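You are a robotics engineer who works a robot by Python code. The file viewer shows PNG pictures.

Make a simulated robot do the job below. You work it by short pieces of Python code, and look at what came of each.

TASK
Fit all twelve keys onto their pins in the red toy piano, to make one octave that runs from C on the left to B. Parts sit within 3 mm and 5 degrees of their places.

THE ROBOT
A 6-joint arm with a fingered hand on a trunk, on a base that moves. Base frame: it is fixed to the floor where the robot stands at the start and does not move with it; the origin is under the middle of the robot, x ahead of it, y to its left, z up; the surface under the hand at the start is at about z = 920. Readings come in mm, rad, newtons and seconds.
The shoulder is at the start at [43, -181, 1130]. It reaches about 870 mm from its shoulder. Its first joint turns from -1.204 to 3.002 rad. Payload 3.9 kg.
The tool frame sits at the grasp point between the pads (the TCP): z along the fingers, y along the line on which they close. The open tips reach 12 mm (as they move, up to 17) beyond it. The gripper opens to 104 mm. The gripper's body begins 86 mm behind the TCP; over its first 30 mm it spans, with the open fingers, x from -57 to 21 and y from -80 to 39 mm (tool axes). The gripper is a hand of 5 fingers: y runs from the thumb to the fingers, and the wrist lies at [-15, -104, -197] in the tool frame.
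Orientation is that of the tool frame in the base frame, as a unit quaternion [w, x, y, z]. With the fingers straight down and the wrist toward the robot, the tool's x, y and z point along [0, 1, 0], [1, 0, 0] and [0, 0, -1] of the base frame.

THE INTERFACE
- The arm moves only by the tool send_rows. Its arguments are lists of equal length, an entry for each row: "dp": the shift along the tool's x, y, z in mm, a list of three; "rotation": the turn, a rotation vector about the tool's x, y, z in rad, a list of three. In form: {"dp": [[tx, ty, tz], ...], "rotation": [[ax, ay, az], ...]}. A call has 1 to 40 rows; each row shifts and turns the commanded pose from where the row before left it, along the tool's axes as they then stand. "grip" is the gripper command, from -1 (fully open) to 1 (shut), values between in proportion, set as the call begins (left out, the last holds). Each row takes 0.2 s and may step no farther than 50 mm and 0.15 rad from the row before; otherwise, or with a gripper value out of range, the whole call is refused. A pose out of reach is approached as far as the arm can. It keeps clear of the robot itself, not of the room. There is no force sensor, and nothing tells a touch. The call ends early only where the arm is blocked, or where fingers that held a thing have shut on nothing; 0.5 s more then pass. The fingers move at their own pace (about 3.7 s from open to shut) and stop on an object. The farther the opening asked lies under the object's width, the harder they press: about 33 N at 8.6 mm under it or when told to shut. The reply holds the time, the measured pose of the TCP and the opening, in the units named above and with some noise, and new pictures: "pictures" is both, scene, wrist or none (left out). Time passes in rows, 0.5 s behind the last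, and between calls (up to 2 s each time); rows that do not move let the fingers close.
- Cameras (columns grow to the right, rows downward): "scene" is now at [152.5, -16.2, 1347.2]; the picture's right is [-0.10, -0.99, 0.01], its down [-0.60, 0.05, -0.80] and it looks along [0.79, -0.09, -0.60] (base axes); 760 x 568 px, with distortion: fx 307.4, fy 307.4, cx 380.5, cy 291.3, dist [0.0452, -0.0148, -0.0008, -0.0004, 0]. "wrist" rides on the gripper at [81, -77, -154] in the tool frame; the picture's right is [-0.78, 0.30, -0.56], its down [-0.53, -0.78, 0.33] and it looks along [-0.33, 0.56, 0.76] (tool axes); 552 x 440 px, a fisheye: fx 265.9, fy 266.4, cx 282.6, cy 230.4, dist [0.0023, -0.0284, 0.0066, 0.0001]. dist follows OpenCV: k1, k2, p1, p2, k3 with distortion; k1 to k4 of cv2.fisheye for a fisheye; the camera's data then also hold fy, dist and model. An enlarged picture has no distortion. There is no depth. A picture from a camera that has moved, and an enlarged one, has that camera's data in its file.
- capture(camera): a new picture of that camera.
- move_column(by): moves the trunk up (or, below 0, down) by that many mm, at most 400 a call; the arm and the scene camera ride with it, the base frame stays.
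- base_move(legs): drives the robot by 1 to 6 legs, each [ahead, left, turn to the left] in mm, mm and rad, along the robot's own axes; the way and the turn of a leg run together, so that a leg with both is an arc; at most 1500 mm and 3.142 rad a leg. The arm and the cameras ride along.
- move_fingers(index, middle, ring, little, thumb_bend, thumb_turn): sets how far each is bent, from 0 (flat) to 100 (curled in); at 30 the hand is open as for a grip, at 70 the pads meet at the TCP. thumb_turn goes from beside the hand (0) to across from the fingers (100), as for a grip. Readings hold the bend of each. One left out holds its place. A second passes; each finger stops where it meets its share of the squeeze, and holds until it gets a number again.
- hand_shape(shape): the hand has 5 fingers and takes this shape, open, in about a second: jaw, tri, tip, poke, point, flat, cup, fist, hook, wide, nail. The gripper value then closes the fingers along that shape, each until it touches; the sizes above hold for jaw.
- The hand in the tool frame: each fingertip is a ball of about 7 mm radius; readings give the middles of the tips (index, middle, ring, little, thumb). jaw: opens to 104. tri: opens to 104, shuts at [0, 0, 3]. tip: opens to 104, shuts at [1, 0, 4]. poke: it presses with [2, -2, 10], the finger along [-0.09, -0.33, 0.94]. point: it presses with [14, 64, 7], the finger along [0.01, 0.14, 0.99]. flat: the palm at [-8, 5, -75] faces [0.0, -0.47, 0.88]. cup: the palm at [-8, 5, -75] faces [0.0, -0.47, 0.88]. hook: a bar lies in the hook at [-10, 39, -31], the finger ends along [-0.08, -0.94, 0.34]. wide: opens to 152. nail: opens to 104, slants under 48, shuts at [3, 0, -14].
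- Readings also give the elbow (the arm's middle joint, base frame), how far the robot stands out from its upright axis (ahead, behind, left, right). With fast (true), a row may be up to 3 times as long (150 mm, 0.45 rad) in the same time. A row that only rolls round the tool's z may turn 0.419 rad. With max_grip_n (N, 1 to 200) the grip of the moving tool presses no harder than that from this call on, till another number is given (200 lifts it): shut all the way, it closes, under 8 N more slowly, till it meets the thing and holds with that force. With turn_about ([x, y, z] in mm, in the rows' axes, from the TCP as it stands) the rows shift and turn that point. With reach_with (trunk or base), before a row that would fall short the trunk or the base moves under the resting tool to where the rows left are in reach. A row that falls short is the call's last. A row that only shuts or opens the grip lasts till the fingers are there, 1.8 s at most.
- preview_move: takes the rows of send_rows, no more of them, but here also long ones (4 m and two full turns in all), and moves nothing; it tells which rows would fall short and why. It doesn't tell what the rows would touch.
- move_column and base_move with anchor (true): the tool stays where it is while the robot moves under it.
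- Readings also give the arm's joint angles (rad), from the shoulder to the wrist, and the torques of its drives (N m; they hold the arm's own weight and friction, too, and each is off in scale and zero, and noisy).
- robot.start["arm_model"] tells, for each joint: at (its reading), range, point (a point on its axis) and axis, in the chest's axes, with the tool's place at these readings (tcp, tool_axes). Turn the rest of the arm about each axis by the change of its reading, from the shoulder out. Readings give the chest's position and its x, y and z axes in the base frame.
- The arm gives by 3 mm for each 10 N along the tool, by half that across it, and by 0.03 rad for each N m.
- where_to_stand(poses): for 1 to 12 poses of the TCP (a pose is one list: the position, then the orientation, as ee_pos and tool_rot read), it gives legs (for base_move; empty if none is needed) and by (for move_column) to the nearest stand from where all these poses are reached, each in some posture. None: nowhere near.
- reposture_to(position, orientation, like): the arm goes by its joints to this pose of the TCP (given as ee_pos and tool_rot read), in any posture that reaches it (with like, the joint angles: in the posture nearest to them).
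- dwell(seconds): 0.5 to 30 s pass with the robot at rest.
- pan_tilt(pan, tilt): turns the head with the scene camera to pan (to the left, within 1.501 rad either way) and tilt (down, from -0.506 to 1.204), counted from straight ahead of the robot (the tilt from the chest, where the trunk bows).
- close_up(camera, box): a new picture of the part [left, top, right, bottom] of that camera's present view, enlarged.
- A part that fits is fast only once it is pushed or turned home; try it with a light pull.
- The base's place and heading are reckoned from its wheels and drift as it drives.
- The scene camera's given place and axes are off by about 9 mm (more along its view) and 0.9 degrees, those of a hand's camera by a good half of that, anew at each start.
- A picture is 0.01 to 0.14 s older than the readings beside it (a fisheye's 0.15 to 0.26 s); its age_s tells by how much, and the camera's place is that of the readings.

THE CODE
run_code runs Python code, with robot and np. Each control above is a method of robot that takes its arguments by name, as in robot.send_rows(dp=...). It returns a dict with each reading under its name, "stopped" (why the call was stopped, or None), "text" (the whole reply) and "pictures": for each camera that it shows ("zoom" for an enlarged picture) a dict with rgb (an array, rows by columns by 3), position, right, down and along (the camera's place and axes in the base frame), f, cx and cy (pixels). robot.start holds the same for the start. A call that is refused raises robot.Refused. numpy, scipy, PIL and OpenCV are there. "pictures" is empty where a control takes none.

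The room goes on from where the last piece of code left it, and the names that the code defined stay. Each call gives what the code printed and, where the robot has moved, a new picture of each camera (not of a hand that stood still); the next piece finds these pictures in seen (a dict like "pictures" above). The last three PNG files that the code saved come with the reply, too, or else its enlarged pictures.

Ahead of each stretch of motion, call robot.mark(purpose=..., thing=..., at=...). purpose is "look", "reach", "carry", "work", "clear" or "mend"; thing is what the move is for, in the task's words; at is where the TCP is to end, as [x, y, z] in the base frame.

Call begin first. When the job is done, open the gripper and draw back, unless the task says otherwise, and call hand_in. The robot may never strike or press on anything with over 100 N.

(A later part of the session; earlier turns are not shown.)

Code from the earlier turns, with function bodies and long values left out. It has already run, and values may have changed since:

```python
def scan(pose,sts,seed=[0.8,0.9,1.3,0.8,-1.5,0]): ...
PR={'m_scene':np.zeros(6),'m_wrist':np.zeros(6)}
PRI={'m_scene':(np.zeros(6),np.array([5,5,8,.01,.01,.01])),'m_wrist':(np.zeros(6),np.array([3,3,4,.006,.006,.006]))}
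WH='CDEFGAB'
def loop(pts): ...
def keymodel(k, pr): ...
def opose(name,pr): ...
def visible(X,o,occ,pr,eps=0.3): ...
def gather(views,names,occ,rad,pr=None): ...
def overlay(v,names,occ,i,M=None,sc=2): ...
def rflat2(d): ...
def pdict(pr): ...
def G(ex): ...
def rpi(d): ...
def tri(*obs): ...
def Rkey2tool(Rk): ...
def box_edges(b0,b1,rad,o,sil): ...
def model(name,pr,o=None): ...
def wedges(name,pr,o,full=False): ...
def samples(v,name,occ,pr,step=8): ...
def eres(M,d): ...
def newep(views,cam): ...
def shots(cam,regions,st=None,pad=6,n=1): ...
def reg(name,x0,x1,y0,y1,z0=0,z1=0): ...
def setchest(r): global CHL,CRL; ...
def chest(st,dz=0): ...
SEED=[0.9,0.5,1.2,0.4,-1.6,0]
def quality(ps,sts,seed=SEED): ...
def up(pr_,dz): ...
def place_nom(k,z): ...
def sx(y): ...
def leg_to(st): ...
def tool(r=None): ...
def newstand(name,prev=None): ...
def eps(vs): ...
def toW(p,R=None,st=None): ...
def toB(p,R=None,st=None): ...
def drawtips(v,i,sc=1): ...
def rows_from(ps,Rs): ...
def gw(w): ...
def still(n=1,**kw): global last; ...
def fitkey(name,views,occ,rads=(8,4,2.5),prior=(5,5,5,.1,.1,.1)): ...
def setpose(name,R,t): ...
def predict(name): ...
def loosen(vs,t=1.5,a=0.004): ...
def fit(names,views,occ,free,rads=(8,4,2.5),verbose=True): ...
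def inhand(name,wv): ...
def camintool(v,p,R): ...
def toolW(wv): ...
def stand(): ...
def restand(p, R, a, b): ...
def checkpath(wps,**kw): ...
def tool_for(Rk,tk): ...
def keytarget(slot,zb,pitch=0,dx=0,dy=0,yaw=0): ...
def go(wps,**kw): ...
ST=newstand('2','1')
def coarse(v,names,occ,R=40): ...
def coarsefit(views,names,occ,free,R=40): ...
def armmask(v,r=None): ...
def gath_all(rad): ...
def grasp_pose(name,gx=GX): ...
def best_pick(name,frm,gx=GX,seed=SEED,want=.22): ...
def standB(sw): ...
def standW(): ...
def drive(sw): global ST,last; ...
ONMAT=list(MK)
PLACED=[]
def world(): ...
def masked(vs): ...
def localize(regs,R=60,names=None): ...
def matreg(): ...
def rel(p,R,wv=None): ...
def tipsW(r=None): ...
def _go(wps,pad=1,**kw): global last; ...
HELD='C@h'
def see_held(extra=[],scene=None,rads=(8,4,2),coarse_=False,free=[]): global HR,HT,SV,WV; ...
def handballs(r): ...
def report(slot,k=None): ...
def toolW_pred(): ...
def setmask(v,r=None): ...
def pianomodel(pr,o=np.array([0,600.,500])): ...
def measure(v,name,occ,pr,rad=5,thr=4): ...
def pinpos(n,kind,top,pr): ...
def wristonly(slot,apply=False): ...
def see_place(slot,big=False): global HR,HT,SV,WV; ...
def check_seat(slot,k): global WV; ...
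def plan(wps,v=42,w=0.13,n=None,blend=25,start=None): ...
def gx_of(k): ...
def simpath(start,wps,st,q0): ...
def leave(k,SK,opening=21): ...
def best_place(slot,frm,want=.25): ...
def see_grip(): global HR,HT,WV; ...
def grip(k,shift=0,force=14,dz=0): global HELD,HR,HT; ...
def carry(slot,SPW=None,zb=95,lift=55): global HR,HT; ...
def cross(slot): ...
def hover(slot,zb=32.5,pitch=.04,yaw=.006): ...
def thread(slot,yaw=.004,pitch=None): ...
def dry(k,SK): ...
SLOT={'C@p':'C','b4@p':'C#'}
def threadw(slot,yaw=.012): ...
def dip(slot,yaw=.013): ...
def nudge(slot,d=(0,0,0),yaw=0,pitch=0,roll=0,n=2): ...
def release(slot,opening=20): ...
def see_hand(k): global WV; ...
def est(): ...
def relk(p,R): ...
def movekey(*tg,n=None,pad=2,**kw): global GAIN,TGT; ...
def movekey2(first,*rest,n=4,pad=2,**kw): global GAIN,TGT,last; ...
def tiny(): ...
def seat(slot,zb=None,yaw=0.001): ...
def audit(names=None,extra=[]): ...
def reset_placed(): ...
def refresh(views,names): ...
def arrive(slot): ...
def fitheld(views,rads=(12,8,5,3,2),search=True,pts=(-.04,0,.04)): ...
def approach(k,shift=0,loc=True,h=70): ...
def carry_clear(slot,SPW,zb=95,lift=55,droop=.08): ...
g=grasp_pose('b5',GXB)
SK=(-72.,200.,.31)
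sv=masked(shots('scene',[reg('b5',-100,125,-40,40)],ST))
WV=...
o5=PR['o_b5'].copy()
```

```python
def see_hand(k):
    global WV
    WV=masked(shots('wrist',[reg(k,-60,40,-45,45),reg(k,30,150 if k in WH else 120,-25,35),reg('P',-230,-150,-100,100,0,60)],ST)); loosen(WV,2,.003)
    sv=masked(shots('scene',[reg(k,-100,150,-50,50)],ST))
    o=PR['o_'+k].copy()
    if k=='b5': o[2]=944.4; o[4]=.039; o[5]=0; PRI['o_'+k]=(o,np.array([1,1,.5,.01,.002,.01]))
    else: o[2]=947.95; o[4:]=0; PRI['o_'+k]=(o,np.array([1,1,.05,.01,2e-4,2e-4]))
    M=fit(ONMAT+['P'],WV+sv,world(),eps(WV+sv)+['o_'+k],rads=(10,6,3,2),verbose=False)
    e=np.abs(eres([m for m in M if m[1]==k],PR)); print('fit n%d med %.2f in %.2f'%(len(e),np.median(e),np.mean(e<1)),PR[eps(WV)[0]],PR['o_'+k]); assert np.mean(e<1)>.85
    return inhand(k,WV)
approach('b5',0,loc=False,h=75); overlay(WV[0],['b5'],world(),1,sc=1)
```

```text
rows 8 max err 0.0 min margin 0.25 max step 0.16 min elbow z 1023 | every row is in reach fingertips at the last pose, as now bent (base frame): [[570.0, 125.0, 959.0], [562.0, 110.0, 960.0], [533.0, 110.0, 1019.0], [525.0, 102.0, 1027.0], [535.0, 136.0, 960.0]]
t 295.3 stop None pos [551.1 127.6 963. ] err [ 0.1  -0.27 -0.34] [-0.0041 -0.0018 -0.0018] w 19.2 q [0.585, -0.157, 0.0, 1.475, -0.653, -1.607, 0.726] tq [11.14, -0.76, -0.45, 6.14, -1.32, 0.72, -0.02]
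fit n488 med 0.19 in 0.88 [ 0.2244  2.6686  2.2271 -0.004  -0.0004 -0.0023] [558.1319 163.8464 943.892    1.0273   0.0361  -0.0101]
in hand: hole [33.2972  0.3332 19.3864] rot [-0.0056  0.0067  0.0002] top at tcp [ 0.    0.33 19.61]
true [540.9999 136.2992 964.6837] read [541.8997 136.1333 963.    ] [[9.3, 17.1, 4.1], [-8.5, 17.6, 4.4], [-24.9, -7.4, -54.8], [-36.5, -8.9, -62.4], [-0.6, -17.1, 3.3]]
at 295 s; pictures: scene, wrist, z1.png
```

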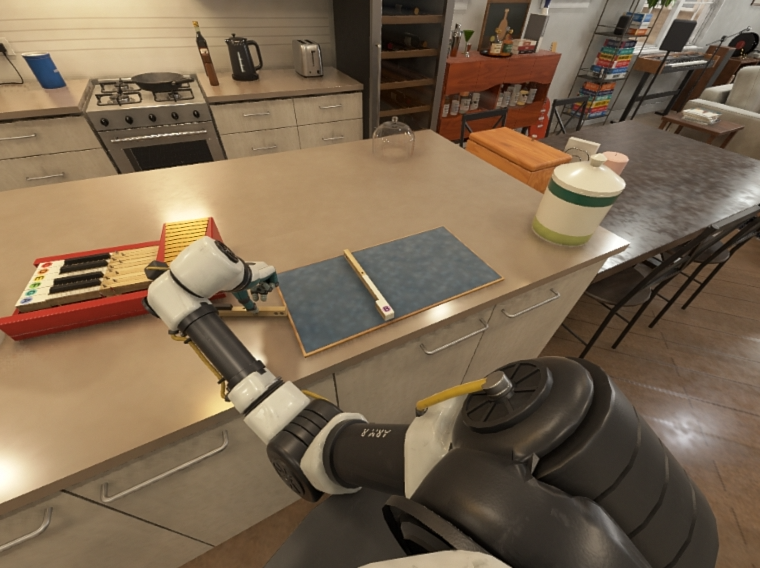

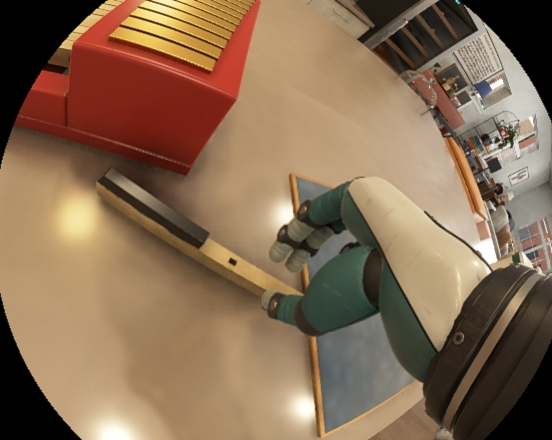

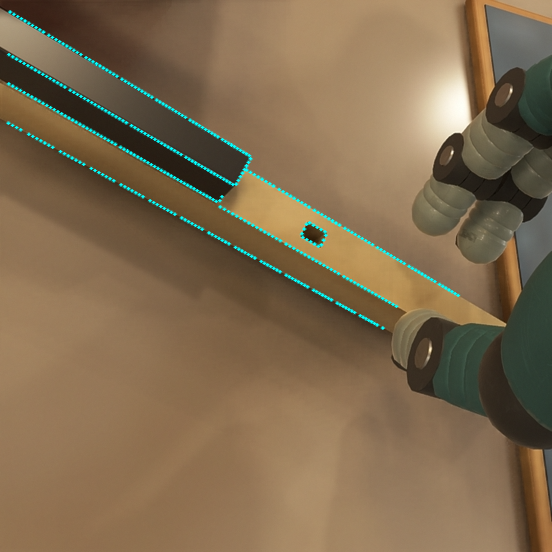

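```python
PR['o_b5'][5]=-.003
grip('b5',0,force=15,dz=0.8); overlay(WV[0],[HELD],world()+[HELD],1,sc=1)
```

```text
t 296.5 stop None pos [550.7 126.8 938.6] err [-0.99 -0.93  0.13] [0.0026 0.0024 0.0015] w 19.2 q [0.548, -0.15, 0.0, 1.45, -0.641, -1.552, 0.763] tq [11.23, -0.41, -0.64, 6.08, -1.3, 0.79, -0.03]
t 297.8 None [550.7, 126.7, 938.6] w 7.8 [[8.7, 11.0, 4.5], [-9.0, 10.7, 4.1], [-24.0, -7.6, -59.7], [-36.1, -8.1, -66.8], [0.2, -11.6, 2.5]] [67.0, 67.0, 98.0, 100.0, 67.0, 100.0]
w173:b5@h 180/0.10/1.00; w173:b5@h 165/0.12/0.83;
  o_b5@h [559.9739 162.2104 945.374    1.0215   0.0321   0.0391] sd [0.1526 0.1615 0.3876 0.0022 0.0042 0.0019]
in hand: hole [32.7124  1.2331 -5.8036] rot [ 0.0409 -0.0013  0.0078] top at tcp [ 0.    0.98 -5.85]
at 298 s; pictures: scene, wrist, z1.png
```

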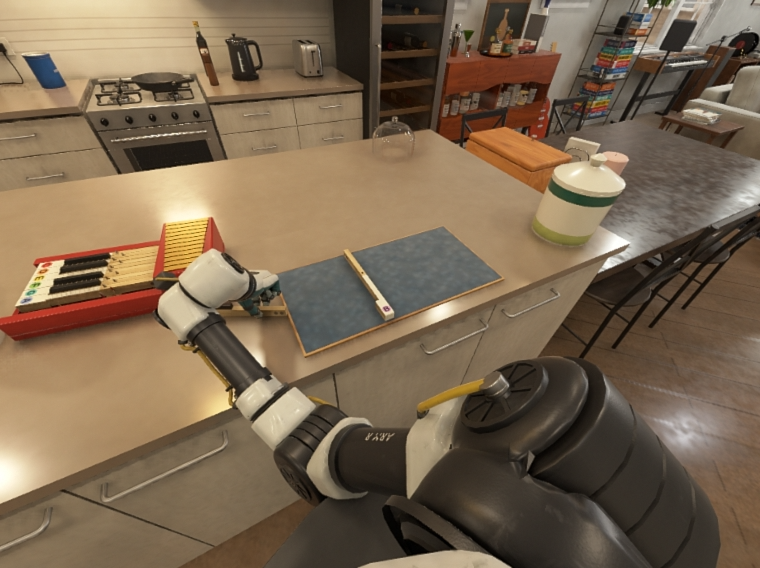

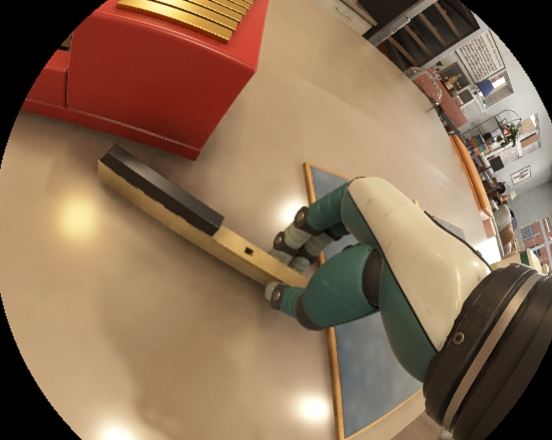

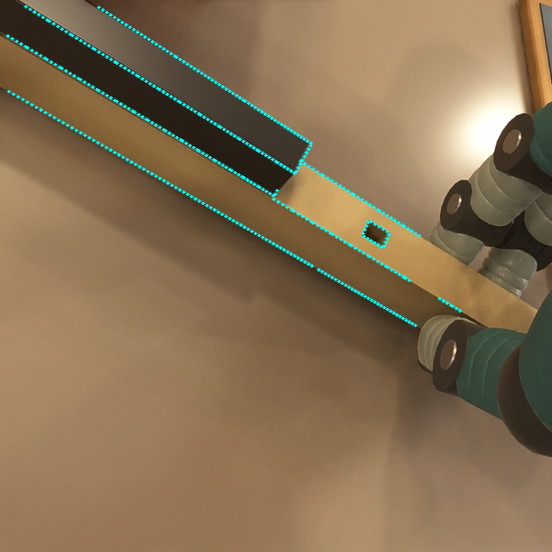

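```python
SP=best_place('A#',standW(),want=.3)
for lift,zb in ((100,100),(115,100),(125,100),(110,105),(120,105)): print(lift,zb,end=' '); carry_clear('A#',SP,lift=lift,zb=zb)
```

```text
stand [ -5.48 220.     0.56] quality 0.31 [   0.98   -0.09    0.79   -0.6    -1.33    0.79   66.73 1120.1 ]
100 100 end [ 657.3338  159.0525 1068.5766] min clearance over box -8.523565386625705
115 100 end [ 657.3338  159.0525 1068.5766] min clearance over box 3.342235566959971
125 100 end [ 657.3338  159.0525 1068.5766] min clearance over box 10.147038590603188
110 105 end [ 657.336   159.0535 1073.5766] min clearance over box 0.5603559615210543
120 105 end [ 657.336   159.0535 1073.5766] min clearance over box 8.11605794507409
at 298 s; pictures: none, as the robot has not moved
```

```python
carry('A#',SP,zb=100,lift=130); tiny()
```

```text
rows 9 max err 0.0 min margin 0.21 max step 0.18 min elbow z 1016 | every row is in reach fingertips at the last pose, as now bent (base frame): [[683.0, 151.0, 1065.0], [675.0, 135.0, 1065.0], [650.0, 131.0, 1129.0], [644.0, 121.0, 1135.0], [659.0, 153.0, 1066.0]]
t 300.1 stop None pos [ 668.6  148.9 1069.1] err [0.87 0.47 0.3 ] [ 0.0072  0.0012 -0.004 ] w 7.1 q [1.047, -0.075, 0.0, 0.977, -0.511, -1.518, 0.702] tq [14.77, 0.31, -0.42, 6.62, -1.39, 0.91, 0.02]
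t 302.1 drive None [ -4.13  217.898   0.567] want [ -5.48 220.     0.56]
at 302 s; pictures: scene, wrist, z1.png
```

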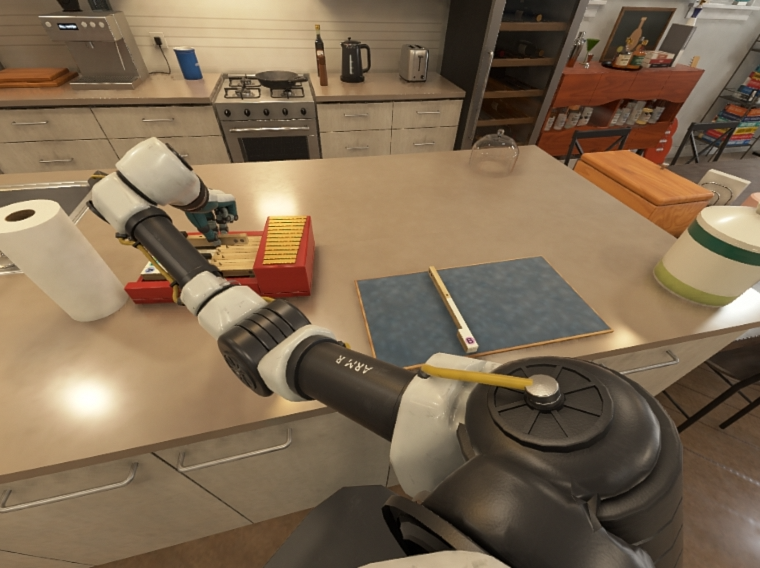

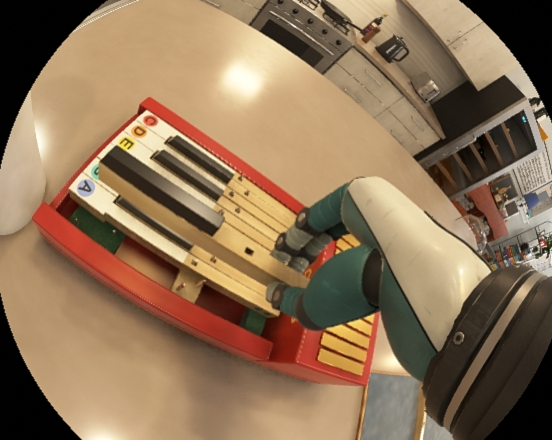

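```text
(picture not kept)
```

```python
arrive('A#'); overlay(WV[0],[HELD],world()+[HELD],1,sc=1)
```

```text
shift [-11   4] 0.57; shift [-8  4] 0.62; 
s174:P 38/0.14/0.97; s174:D@p 29/0.08/0.93; s174:b3@p 49/0.14/1.00; s174:E@p 47/0.11/1.00; s174:F@p 34/0.37/1.00; s174:b2@p 29/0.15/0.90; s174:G@p 33/0.07/1.00; s174:b1@p 28/0.36/1.00; s174:A@p 26/0.09/1.00; s174:P 126/0.13/0.96; s174:b4@p 29/0.23/0.76; s174:D@p 41/0.09/0.95; s174:b3@p 61/0.17/1.00; s174:E@p 56/0.11/1.00; s174:F@p 38/0.54/0.95; s174:b2@p 30/0.34/0.90; s174:G@p 39/0.21/1.00; s174:b1@p 31/0.18/0.97; s174:A@p 32/0.12/1.00;
  st_24 [-7.0857  0.8953  0.0101] sd [0.3138 0.4797 0.0006]
  e_s174 [ 0.      0.0001  0.0176 -0.0002  0.     -0.    ] sd [0.1    0.1    0.0939 0.0002 0.0002 0.0003]
piano n2654 med 0.18 in 0.96; key n495 med 0.14 in 0.95; [ 0.5034  1.2383 -0.7424 -0.0009  0.0019 -0.0006]
in hand: hole [32.4844  1.3491 -5.6584] rot [ 0.0526 -0.0114  0.01  ] top at tcp [ 0.    1.03 -6.04]
[[7.8, 11.9, 3.9], [-9.0, 10.7, 4.1]] [0.2, -11.6, 2.5]
>> b5@h on A# hole bottom [  0.09  -0.11 100.79] front slot [ 0.06 -0.88 98.49] yaw,pitch,roll [-0.0075  0.0226  0.03  ]
>> b5@h on A# hole bottom [  0.13  -0.1  100.87] front slot [ 0.1  -0.92 98.54] yaw,pitch,roll [-0.008   0.0229  0.03  ]
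>> A@p on A hole bottom [-0.74  0.13  0.07] front slot [-0.74  0.11  0.03] yaw,pitch,roll [-0.0001  0.0003  0.0036]
>> b1@p on G# hole bottom [-0.85  0.84  0.13] front slot [-0.86  0.29  0.14] yaw,pitch,roll [-0.0054 -0.0002  0.0412]
at 302 s; pictures: z1.png
```

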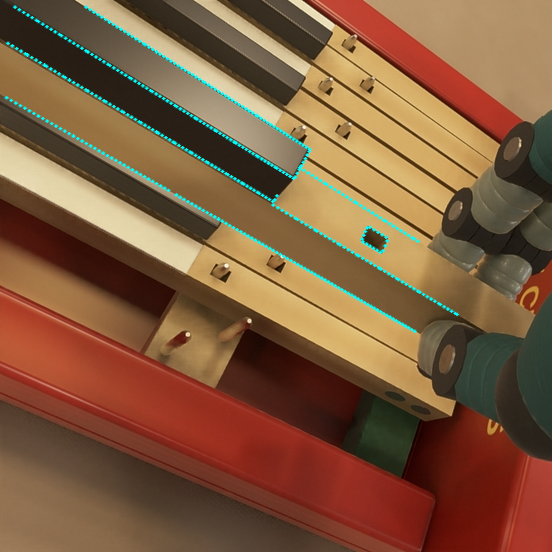

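```python
setpose('b1@p',*keytarget('G#',0.1,dx=-.8,dy=.2,yaw=-.004))
hover('A#',33,.03,.011); overlay(WV[0],[HELD,'b1@p'],world()+[HELD],1,sc=1)
```

```text
t 303.7 stop None pos [ 725.6  350.4 1001.5] err [ 1.   -0.58 -0.74] [0.004 0.001 0.004] w 7.1 q [0.932, -0.077, 0.0, 0.958, -0.541, -1.37, 0.752] tq [15.03, 0.46, -0.43, 6.85, -1.36, 0.73, -0.07]
piano n2266 med 0.22 in 0.92; key n660 med 0.17 in 0.97; [-1.2516  0.0822  0.088  -0.0008 -0.0001  0.0002]
in hand: hole [32.4509  1.3588 -5.5996] rot [ 0.0539 -0.0078  0.0076] top at tcp [ 0.    1.12 -5.86]
[[7.8, 11.9, 3.9], [-9.0, 10.7, 4.1]] [0.2, -11.6, 2.5]
>> b5@h on A# hole bottom [-0.4   0.39 33.19] front slot [-0.44  1.61 30.81] yaw,pitch,roll [0.012  0.0234 0.0014]
at 304 s; pictures: scene, wrist, z1.png
```

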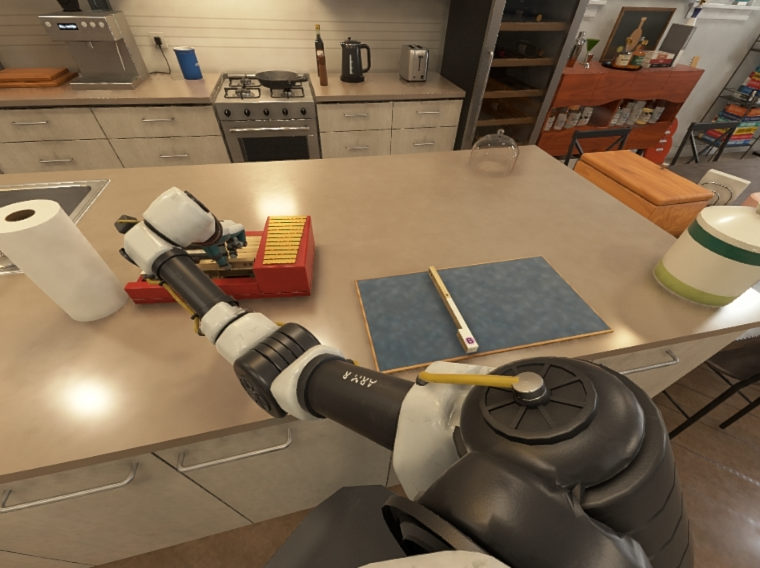

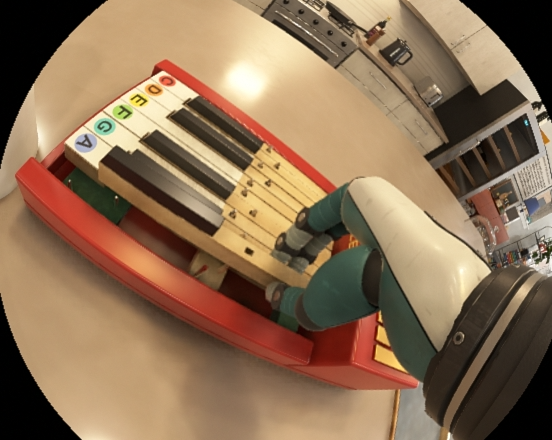

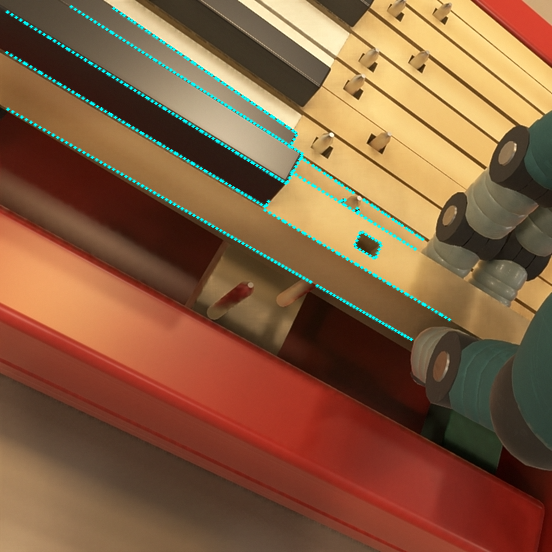

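```python
thread('A#',yaw=.014); overlay(WV[0],[HELD],world()+[HELD],1,sc=1)
```

```text
t 305.2 stop None err [-0.    1.01  1.57] [ 0.0008  0.0019 -0.0054] w 7.1 tq [14.67, -0.48, -0.31, 7.41, -1.46, 0.75, -0.01]
piano n2105 med 0.27 in 0.90; key n683 med 0.14 in 0.92; [-0.973   0.594  -0.3329  0.      0.0004 -0.0001]
in hand: hole [32.4471  1.3259 -5.6194] rot [ 0.0535 -0.0083  0.0083] top at tcp [ 0.    1.06 -5.9 ]
[[7.8, 11.9, 3.9], [-9.0, 10.7, 4.1]] [0.2, -11.6, 2.5]
>> b5@h on A# hole bottom [-0.17  0.48 22.28] front slot [-0.42  1.55 15.15] yaw,pitch,roll [0.0105 0.07   0.0024]
at 305 s; pictures: scene, wrist, z1.png
```

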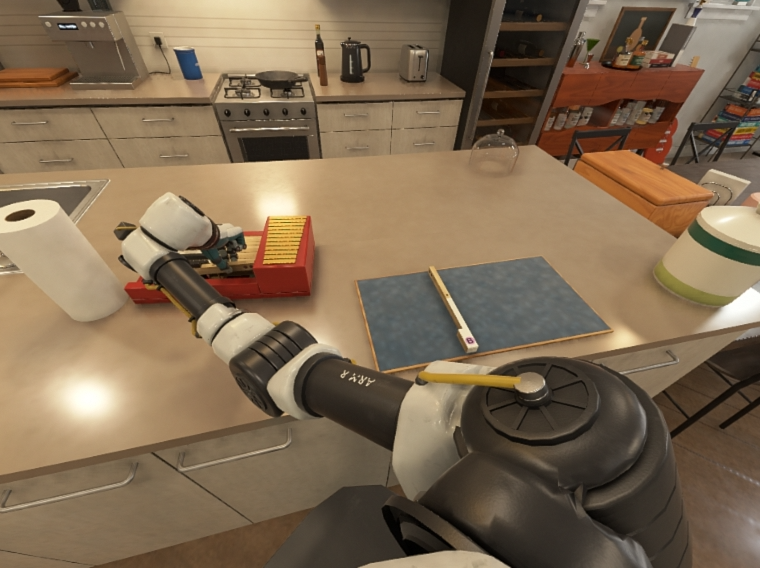

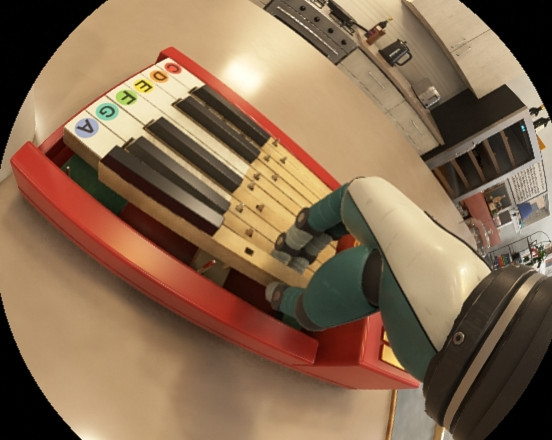

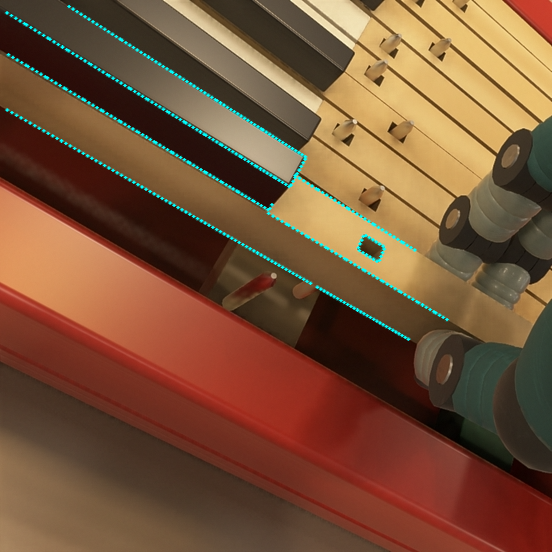

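```python
seat('A#',yaw=.002); release('A#')
```

```text
zb 15.408291617059273
t 306.5 stop None err [-0.09  0.91 -1.29] [-0.0069 -0.0045 -0.0017] w 7.1 tq [15.01, -0.66, -0.3, 6.56, -1.5, 0.51, 0.0]
piano n2106 med 0.29 in 0.87; key n672 med 0.11 in 0.94; [-1.9414  0.3172  0.2489  0.0061 -0.003   0.0001]
in hand: hole [32.4032  1.469  -5.3264] rot [ 0.054  -0.006   0.0065] top at tcp [ 0.    1.26 -5.53]
[[7.8, 11.9, 3.9], [-9.0, 10.7, 4.1]] [0.2, -11.6, 2.5]
>> b5@h on A# hole bottom [-0.33 -0.17 15.48] front slot [-1.04  0.2   3.49] yaw,pitch,roll [ 0.0036  0.1178 -0.0059]
t 308.1 None [725.8, 353.6, 986.6] w 19.8 [[8.7, 17.3, 4.4], [-8.8, 16.5, 3.8], [-25.7, -7.1, -57.3], [-36.0, -8.8, -62.4], [0.0, -18.3, 3.1]] [62.0, 62.0, 96.0, 96.0, 62.0, 100.0]
w179:b5@p 158/0.07/0.97; w179:b5@p 161/0.07/0.90; w179:b5@p 157/0.17/0.99; w179:b5@p 93/0.06/0.99;
  o_b5@p [722.9796 388.0596 970.0492   1.375   -0.0004  -0.0043] sd [0.1425 0.0751 0.2689 0.0018 0.0033 0.0013]
>> b5@p on A# hole bottom [-2.12 -3.08 -3.42] front slot [-2.13 -3.38 -3.35] yaw,pitch,roll [-0.003  -0.0008 -0.0046]
Traceback (most recent call last):
  File "code130", line 1, in <module>
    seat('A#',yaw=.002); release('A#')
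                         ~~~~~~~^^^^^^
  File "code72", line 4, in release
    _rel(slot,opening); SLOT[PLACED[-1]]=slot; refresh(WV,PLACED[-3:-1])
    ~~~~^^^^^^^^^^^^^^
  File "code63", line 15, in release
    assert abs(hb[2])<1.5 and abs(fb[2])<1.5 and abs(fb[1])<1.2,'not seated'
           ^^^^^^^^^^^^^^^^^^^^^^^^^^^^^^^^^^^^^^^^^^^^^^^^^^^^
AssertionError: not seated
at 308 s; pictures: scene, wrist, z1.png
```

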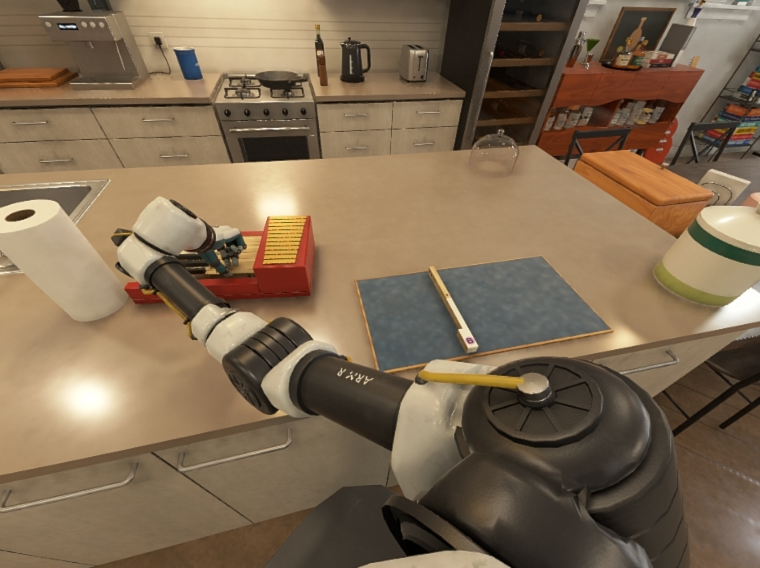

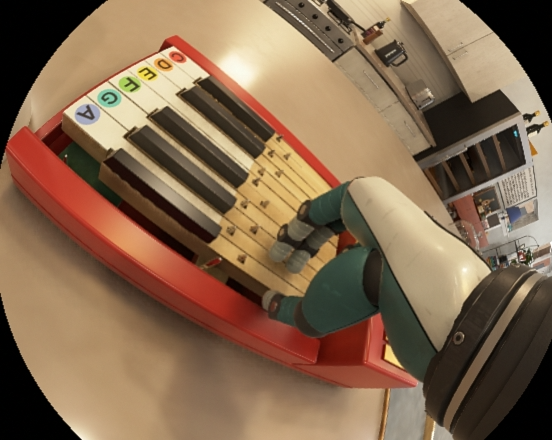

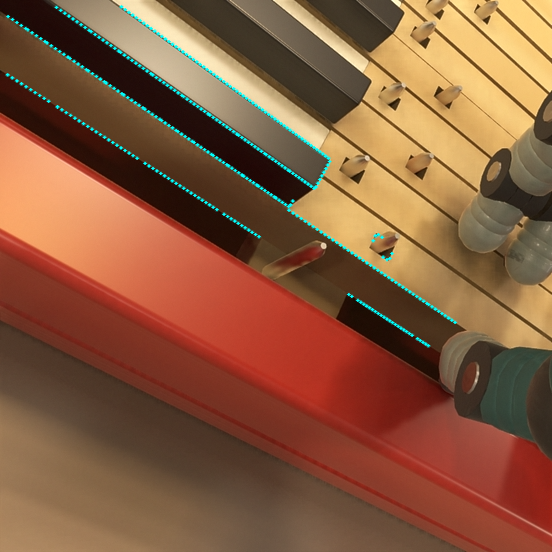

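```python
k='b5@p'; print(PR[eps(WV)[0]])
setpose(k,*keytarget('A#',0,dx=-.6)); PRI['o_'+k]=(PR['o_'+k].copy(),np.array([1,.4,1,.01,.05,.03]))
overlay(WV[0],[k],world()+[k],1,sc=1.5)
M=fit([k],WV,world()+[k],['o_'+k],rads=(4,3,2)); report('A#',k)
overlay(WV[0],[k],world()+[k],2,sc=1.5); overlay(WV[1],[k],world()+[k],3,sc=1.5)
```

```text
[-0.2559 -0.0015 -5.6662 -0.0035 -0.0109  0.0008]
w179:b5@p 159/0.14/0.97; w179:b5@p 146/0.10/0.93; w179:b5@p 158/0.15/0.99; w179:b5@p 93/0.12/0.99;
  o_b5@p [722.5518 388.5336 970.9559   1.3759  -0.0015  -0.0091] sd [0.1407 0.0954 0.2701 0.0021 0.0038 0.0014]
>> b5@p on A# hole bottom [-1.72 -2.66 -2.52] front slot [-1.72 -2.88 -2.32] yaw,pitch,roll [-0.0021 -0.0019 -0.0094]
at 308 s; pictures: z1.png, z2.png, z3.png
```

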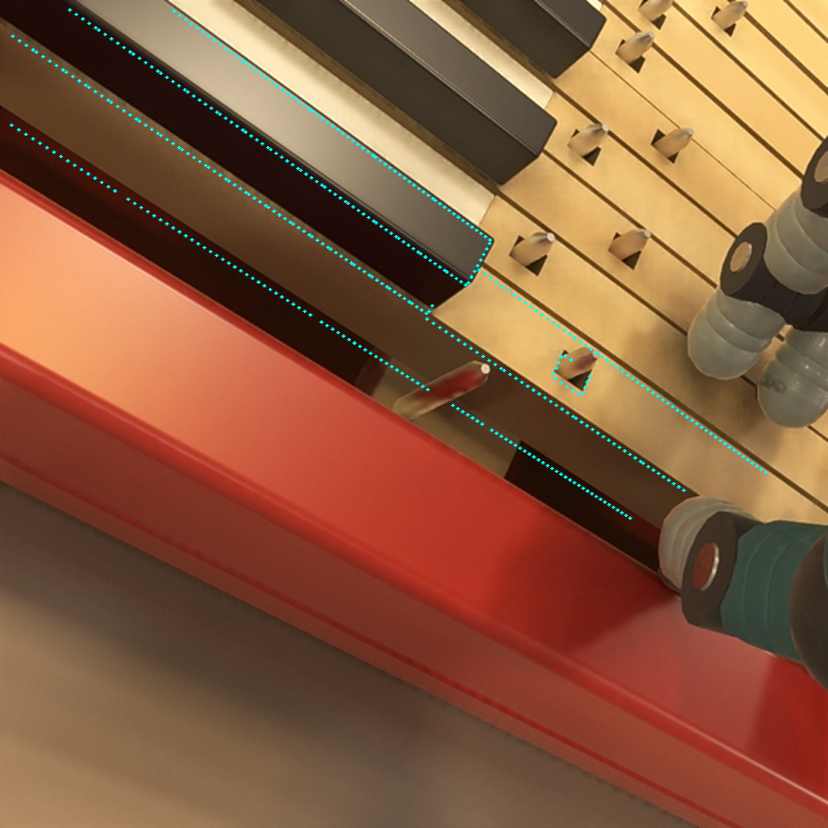

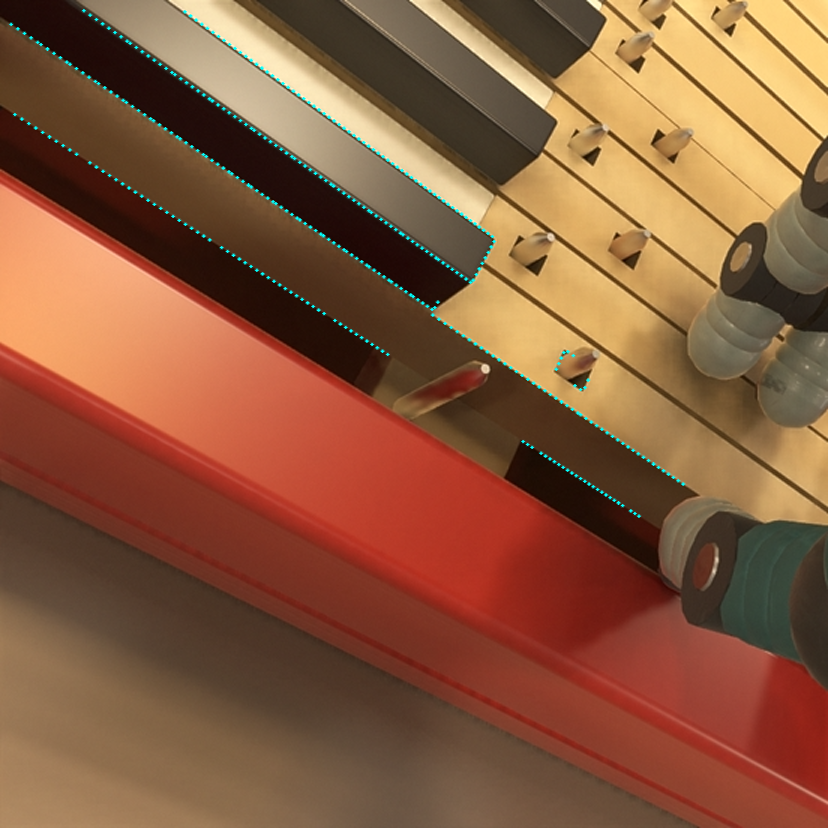

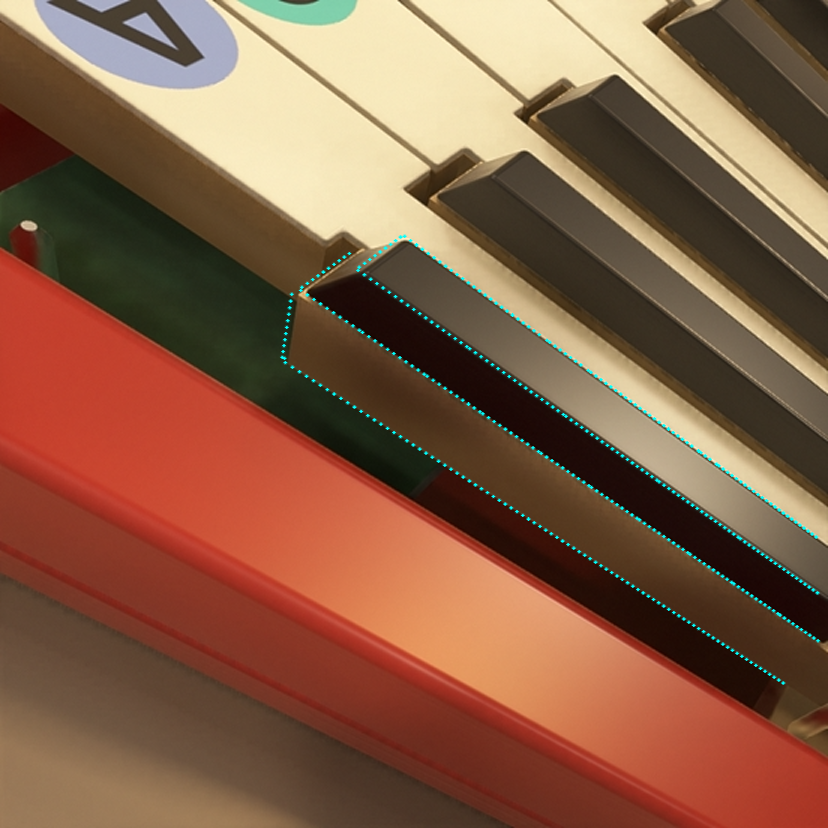

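```python
for a in PLACED: report(SLOT[a],a)
reset_placed()
ek=eps(WV)[0]; PR[ek]=np.array([-1,.5,0,0,0,0.]); setpose(k,*keytarget('A#',0,dx=-.6))
M=fit(['P']+PLACED+[k],WV,world()+[k],eps(WV),rads=(8,5,3,2),verbose=False); e=np.abs(eres(M,PR)); print(PR[ek],len(e),np.median(e),np.mean(e<1))
M=fit(['P']+PLACED,WV,world()+[k],eps(WV),rads=(3,2),verbose=False); e=np.abs(eres(M,PR)); print(PR[ek],len(e),np.median(e),np.mean(e<1))
PRI['o_'+k]=(PR['o_'+k].copy(),np.array([3,3,10,.1,.1,.05])); fit([k],WV,world()+[k],['o_'+k],rads=(4,3,2)); report('A#',k)
overlay(WV[0],['P',k]+PLACED,world()+[k],1,sc=1.5); overlay(WV[1],['P',k]+PLACED,world()+[k],2,sc=1.5)
```

```text
>> C@p on C hole bottom [-0.65  0.14  0.1 ] front slot [-0.66 -0.39  0.1 ] yaw,pitch,roll [-0.0042 -0.      0.0036]
>> b4@p on C# hole bottom [-0.27 -0.45  0.11] front slot [-0.27 -0.69  0.11] yaw,pitch,roll [-0.0024 -0.0001  0.0078]
>> D@p on D hole bottom [-0.75 -0.44  0.1 ] front slot [-0.75 -0.29  0.08] yaw,pitch,roll [0.0011 0.0001 0.0074]
>> b3@p on D# hole bottom [-0.27 -0.36  0.11] front slot [-0.27 -0.7   0.12] yaw,pitch,roll [-0.0034 -0.0001  0.0081]
>> E@p on E hole bottom [-0.74 -0.53  0.1 ] front slot [-0.74 -0.35  0.08] yaw,pitch,roll [ 0.0014  0.0001 -0.0001]
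>> F@p on F hole bottom [-0.81  0.11  0.09] front slot [-0.81 -0.45  0.09] yaw,pitch,roll [-0.0044  0.      0.0014]
>> b2@p on F# hole bottom [-0.3  0.   0.1] front slot [-0.3  0.   0.1] yaw,pitch,roll [-0.  0. -0.]
>> G@p on G hole bottom [-0.89 -0.1   0.09] front slot [-0.89 -0.08  0.07] yaw,pitch,roll [0.0001 0.0001 0.0004]
>> b1@p on G# hole bottom [-0.8  0.2  0.1] front slot [-0.8  -0.21  0.1 ] yaw,pitch,roll [-0.004  0.     0.   ]
>> A@p on A hole bottom [-0.74  0.13  0.07] front slot [-0.74  0.11  0.03] yaw,pitch,roll [-0.0001  0.0003  0.0036]
[-1.7725  0.7852 -1.6017 -0.0002 -0.002   0.0042] 2220 0.3778073072889467 0.7788288288288289
[-1.0466  1.3771 -0.2505 -0.      0.0041  0.0004] 1564 0.47950890255002193 0.7506393861892583
w179:b5@p 190/0.07/0.98; w179:b5@p 158/0.08/0.93; w179:b5@p 193/0.16/0.99; w179:b5@p 122/0.06/0.99;
  o_b5@p [719.9832 389.8578 973.8221   1.376   -0.0034   0.0113] sd [0.1104 0.0643 0.2066 0.0015 0.0027 0.0012]
>> b5@p on A# hole bottom [-0.87  0.52  0.35] front slot [-0.88  0.31  0.73] yaw,pitch,roll [-0.002  -0.0038  0.011 ]
at 308 s; pictures: z1.png, z2.png
```

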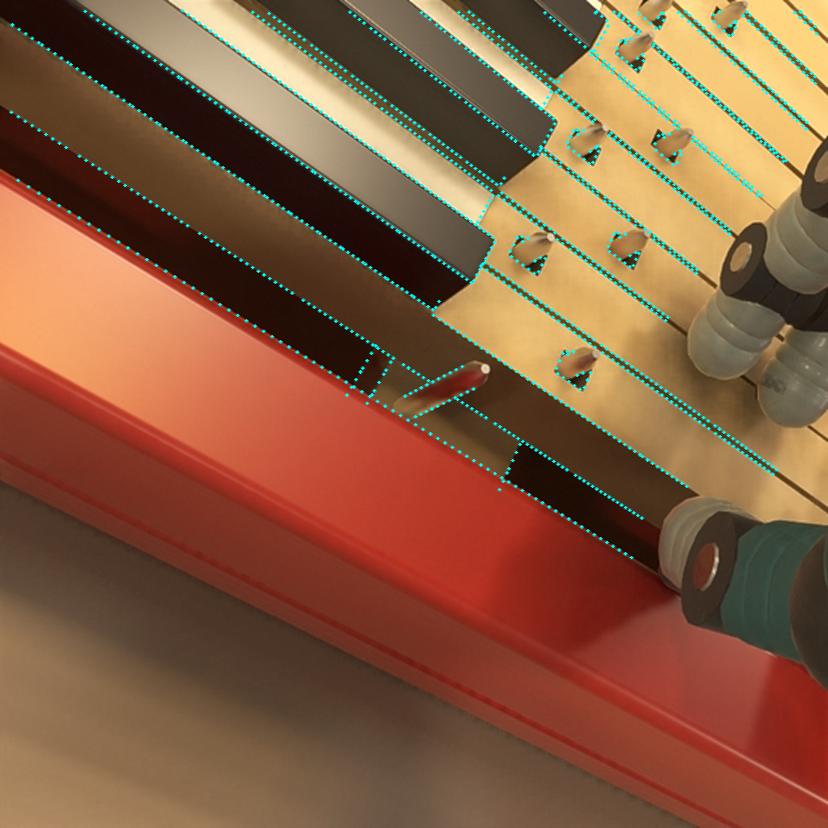

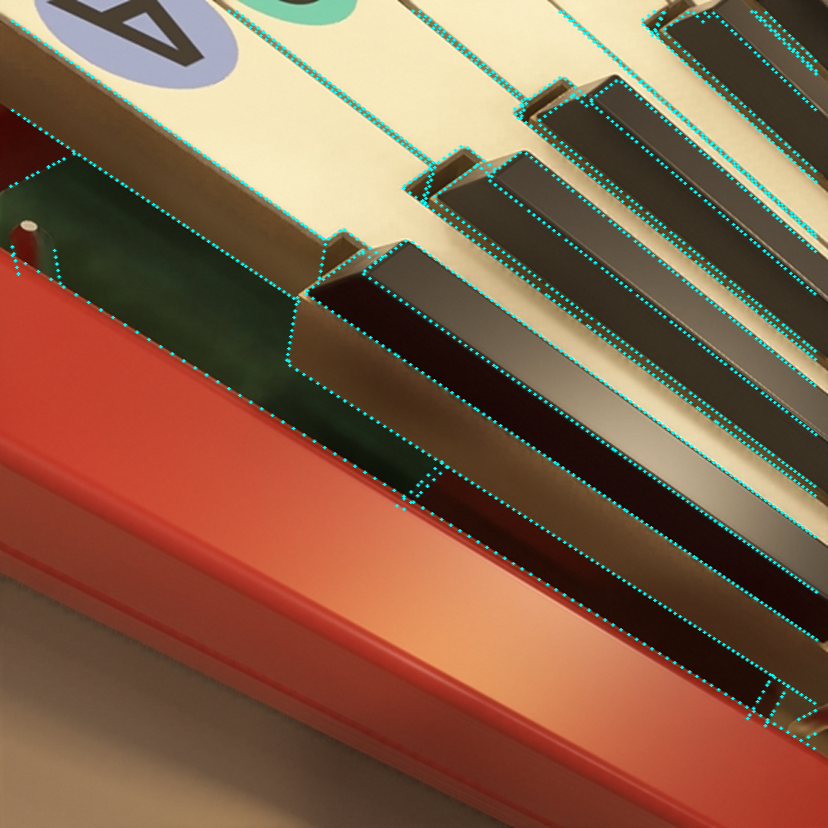

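```python
PLACED.append('b5@p'); SLOT['b5@p']='A#'; WVlow=WV
OFF={'C':(-.65,.14,-.0042),'C#':(-.27,-.3,-.0024),'D':(-.75,-.3,.001),'D#':(-.27,-.3,-.003),'E':(-.74,-.4,.0014),'F':(-.8,.11,-.0044),'F#':(-.3,-.1,-.001),'G':(-.89,-.1,0),'G#':(-.8,.2,-.004),'A':(-.74,.13,0),'A#':(-.8,.3,-.002)}
def set_off():
    for a in PLACED:
        if SLOT[a] in OFF:
            dx,dy,yw=OFF[SLOT[a]]; setpose(a,*keytarget(SLOT[a],.1,dx=dx,dy=dy,yaw=yw)); PRI['o_'+a]=(PR['o_'+a].copy(),np.array([.5,.3,.05,.003,.0005,.008]))
set_off()
M=fit(['P']+PLACED,WV,world(),eps(WV),rads=(4,3,2),verbose=False); e=np.abs(eres(M,PR)); print(PR[ek],len(e),np.median(e),np.mean(e<1))
NAME='B key'; SK=best_pick('B',standW()); dry('B',SK)
```

```text
[-1.9589  1.6102 -1.586  -0.003  -0.0028  0.0007] 2257 0.3616140508078462 0.8245458573327425
stand [ -6.8  200.     0.36] quality 0.23 [   0.48    0.95    1.2     1.49   -1.7    -1.35   47.47 1124.12]
after drive [ 725.3926  196.0078 1055.    ] err 0.0 margin 0.25 step 0.19
at 308 s; pictures: none, as the robot has not moved
```

```python
leave('B',SK,opening=20); approach('B',0,h=80); overlay(WV[0],['B'],world(),1,sc=1)
```

```text
t 309.4 stop None pos [ 727.   351.6 1055.2] err [ 1.2 -2.   0.2] [-0.0031 -0.0025 -0.0023] w 19.3 q [1.038, -0.066, 0.0, 0.96, -0.483, -1.496, 0.705] tq [14.66, 0.07, -0.29, 6.38, -1.24, 0.62, -0.03]
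t 311.3 drive None [ -6.03  203.416   0.354] want [ -6.8  200.     0.36]
shift [ 5 -3] 0.62; shift [4 1] 0.87; 
s180:P 83/0.29/0.95; s180:b4@p 71/0.30/0.99; s180:D@p 34/0.18/1.00; s180:b3@p 75/0.14/1.00; s180:E@p 62/0.28/1.00; s180:F@p 43/0.57/1.00; s180:b2@p 84/0.57/0.83; s180:G@p 54/0.38/0.83; s180:b1@p 85/0.28/1.00; s180:A@p 62/0.14/1.00; s180:b5@p 93/0.24/1.00; s180:B 168/0.13/1.00;
  st_25 [-6.9336 -0.2639  0.0145] sd [0.2118 0.3343 0.0004]
  e_s180 [ 0.     -0.0001  0.0815 -0.     -0.0003  0.    ] sd [0.1    0.1    0.0898 0.0003 0.0002 0.0003]
rows 19 max err 0.0 min margin 0.24 max step 0.19 min elbow z 1062 | every row is in reach fingertips at the last pose, as now bent (base frame): [[570.0, -119.0, 963.0], [588.0, -119.0, 963.0], [603.0, -144.0, 1023.0], [614.0, -145.0, 1029.0], [577.0, -153.0, 964.0]]
t 315.7 stop None pos [ 578.9 -134.2  965.8] err [ 0.93  0.85 -0.42] [-0.0019  0.0021  0.0027] w 19.3 q [0.473, 0.997, 0.0, 1.278, 1.545, -1.707, -1.274] tq [7.8, 11.91, -0.4, 4.21, 0.11, 0.42, 0.03]
fit n506 med 0.17 in 0.99 [-0.1106 -0.0473  0.2991  0.0008  0.0044 -0.0027] [ 530.9917 -124.9762  947.9368    3.0923   -0.0001   -0.    ]
in hand: hole [41.3772  0.3418 18.8235] rot [ 0.0026 -0.0037 -0.0028] top at tcp [ 0.    0.46 18.67]
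true [ 572.3632 -127.5255  966.6026] read [ 573.8553 -126.0377  965.8   ] [[9.8, 15.8, 4.6], [-8.8, 16.5, 3.8], [-25.5, -7.2, -56.1], [-36.0, -8.8, -62.4], [0.0, -18.3, 3.1]]
at 316 s; pictures: scene, wrist, z1.png
```

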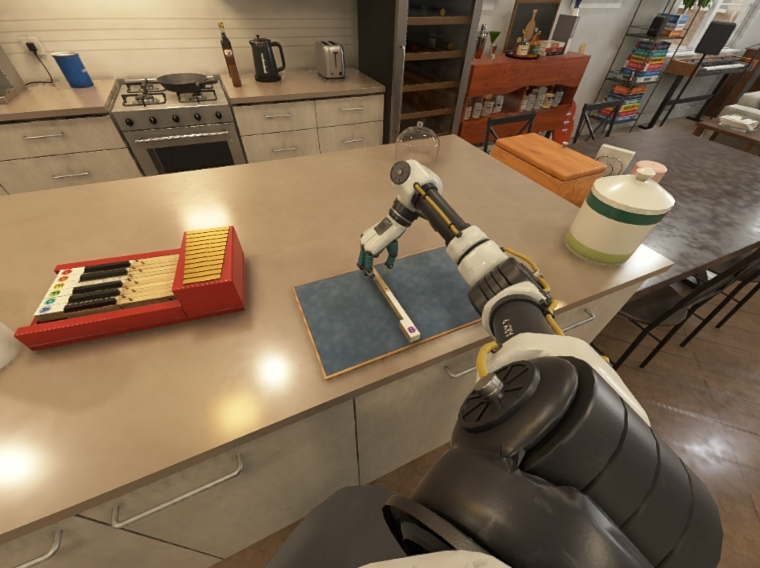

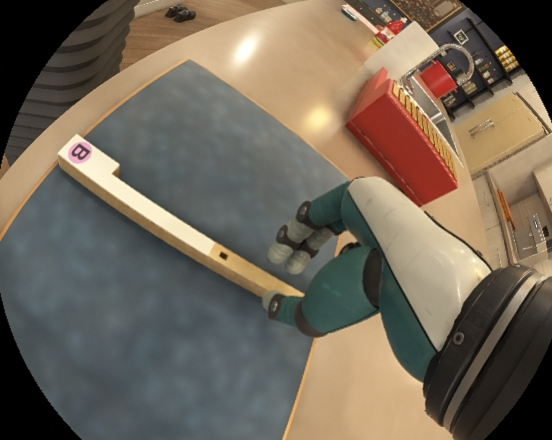

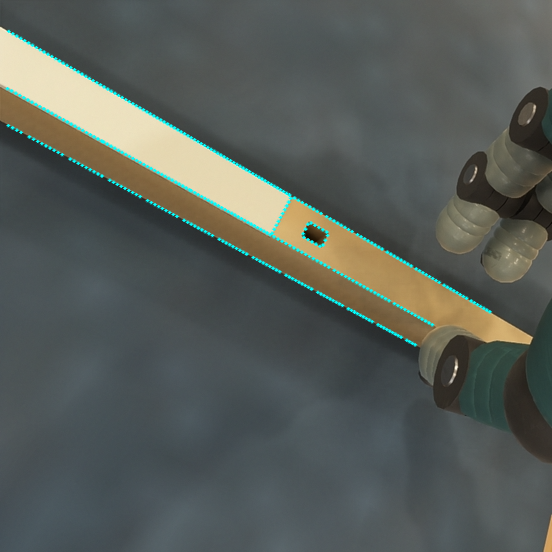

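```python
WVB=WV
SVa=audit(extra=WVlow); print(PR[ek])
M=gather(WVlow,['P']+PLACED,world(),3); e=np.abs(eres(M,PR)); print(len(e),np.median(e),np.mean(e<1))
overlay(SVa[0],[],world(),1,sc=1); overlay(SVa[1],[],world(),2,sc=1)
```

```text
>> C@p on C hole bottom [-0.23 -0.56 -0.4 ] front slot [-0.23 -0.79 -0.23] yaw,pitch,roll [-0.0018 -0.0014  0.0058]
>> b4@p on C# hole bottom [-0.26 -0.71  0.29] front slot [-0.26 -0.82  0.35] yaw,pitch,roll [-0.001  -0.0006 -0.0068]
>> D@p on D hole bottom [-0.7  -0.66  0.08] front slot [-0.7  -0.62 -0.01] yaw,pitch,roll [0.0003 0.0008 0.0015]
>> b3@p on D# hole bottom [ 0.05 -0.56  0.2 ] front slot [ 0.05 -0.71  0.37] yaw,pitch,roll [-0.0016 -0.0017 -0.0054]
>> E@p on E hole bottom [-0.38 -0.95 -0.21] front slot [-0.38 -0.79 -0.3 ] yaw,pitch,roll [ 0.0013  0.0007 -0.0006]
>> F@p on F hole bottom [-0.77  0.34  0.28] front slot [-0.77 -0.06  0.25] yaw,pitch,roll [-0.0032  0.0002  0.0081]
>> b2@p on F# hole bottom [ 0.31 -0.48  0.81] front slot [ 0.31 -0.86  0.83] yaw,pitch,roll [-0.0038 -0.0001 -0.0229]
>> G@p on G hole bottom [-0.85  0.26  0.2 ] front slot [-0.85  0.59  0.21] yaw,pitch,roll [ 0.0026 -0.0001  0.0141]
>> b1@p on G# hole bottom [-0.72  0.4   0.43] front slot [-0.72 -0.44  0.12] yaw,pitch,roll [-0.0081  0.003   0.0081]
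>> A@p on A hole bottom [-0.71  0.38  0.29] front slot [-0.71  0.34  0.16] yaw,pitch,roll [-0.0003  0.001   0.0066]
>> b5@p on A# hole bottom [-0.87  0.44  0.31] front slot [-0.87  0.17  0.44] yaw,pitch,roll [-0.0026 -0.0013  0.0067]
[-1.6959  1.627  -0.6656 -0.0017  0.0002  0.0006]
2294 0.16590791940692518 0.9459459459459459
at 316 s; pictures: z1.png, z2.png
```

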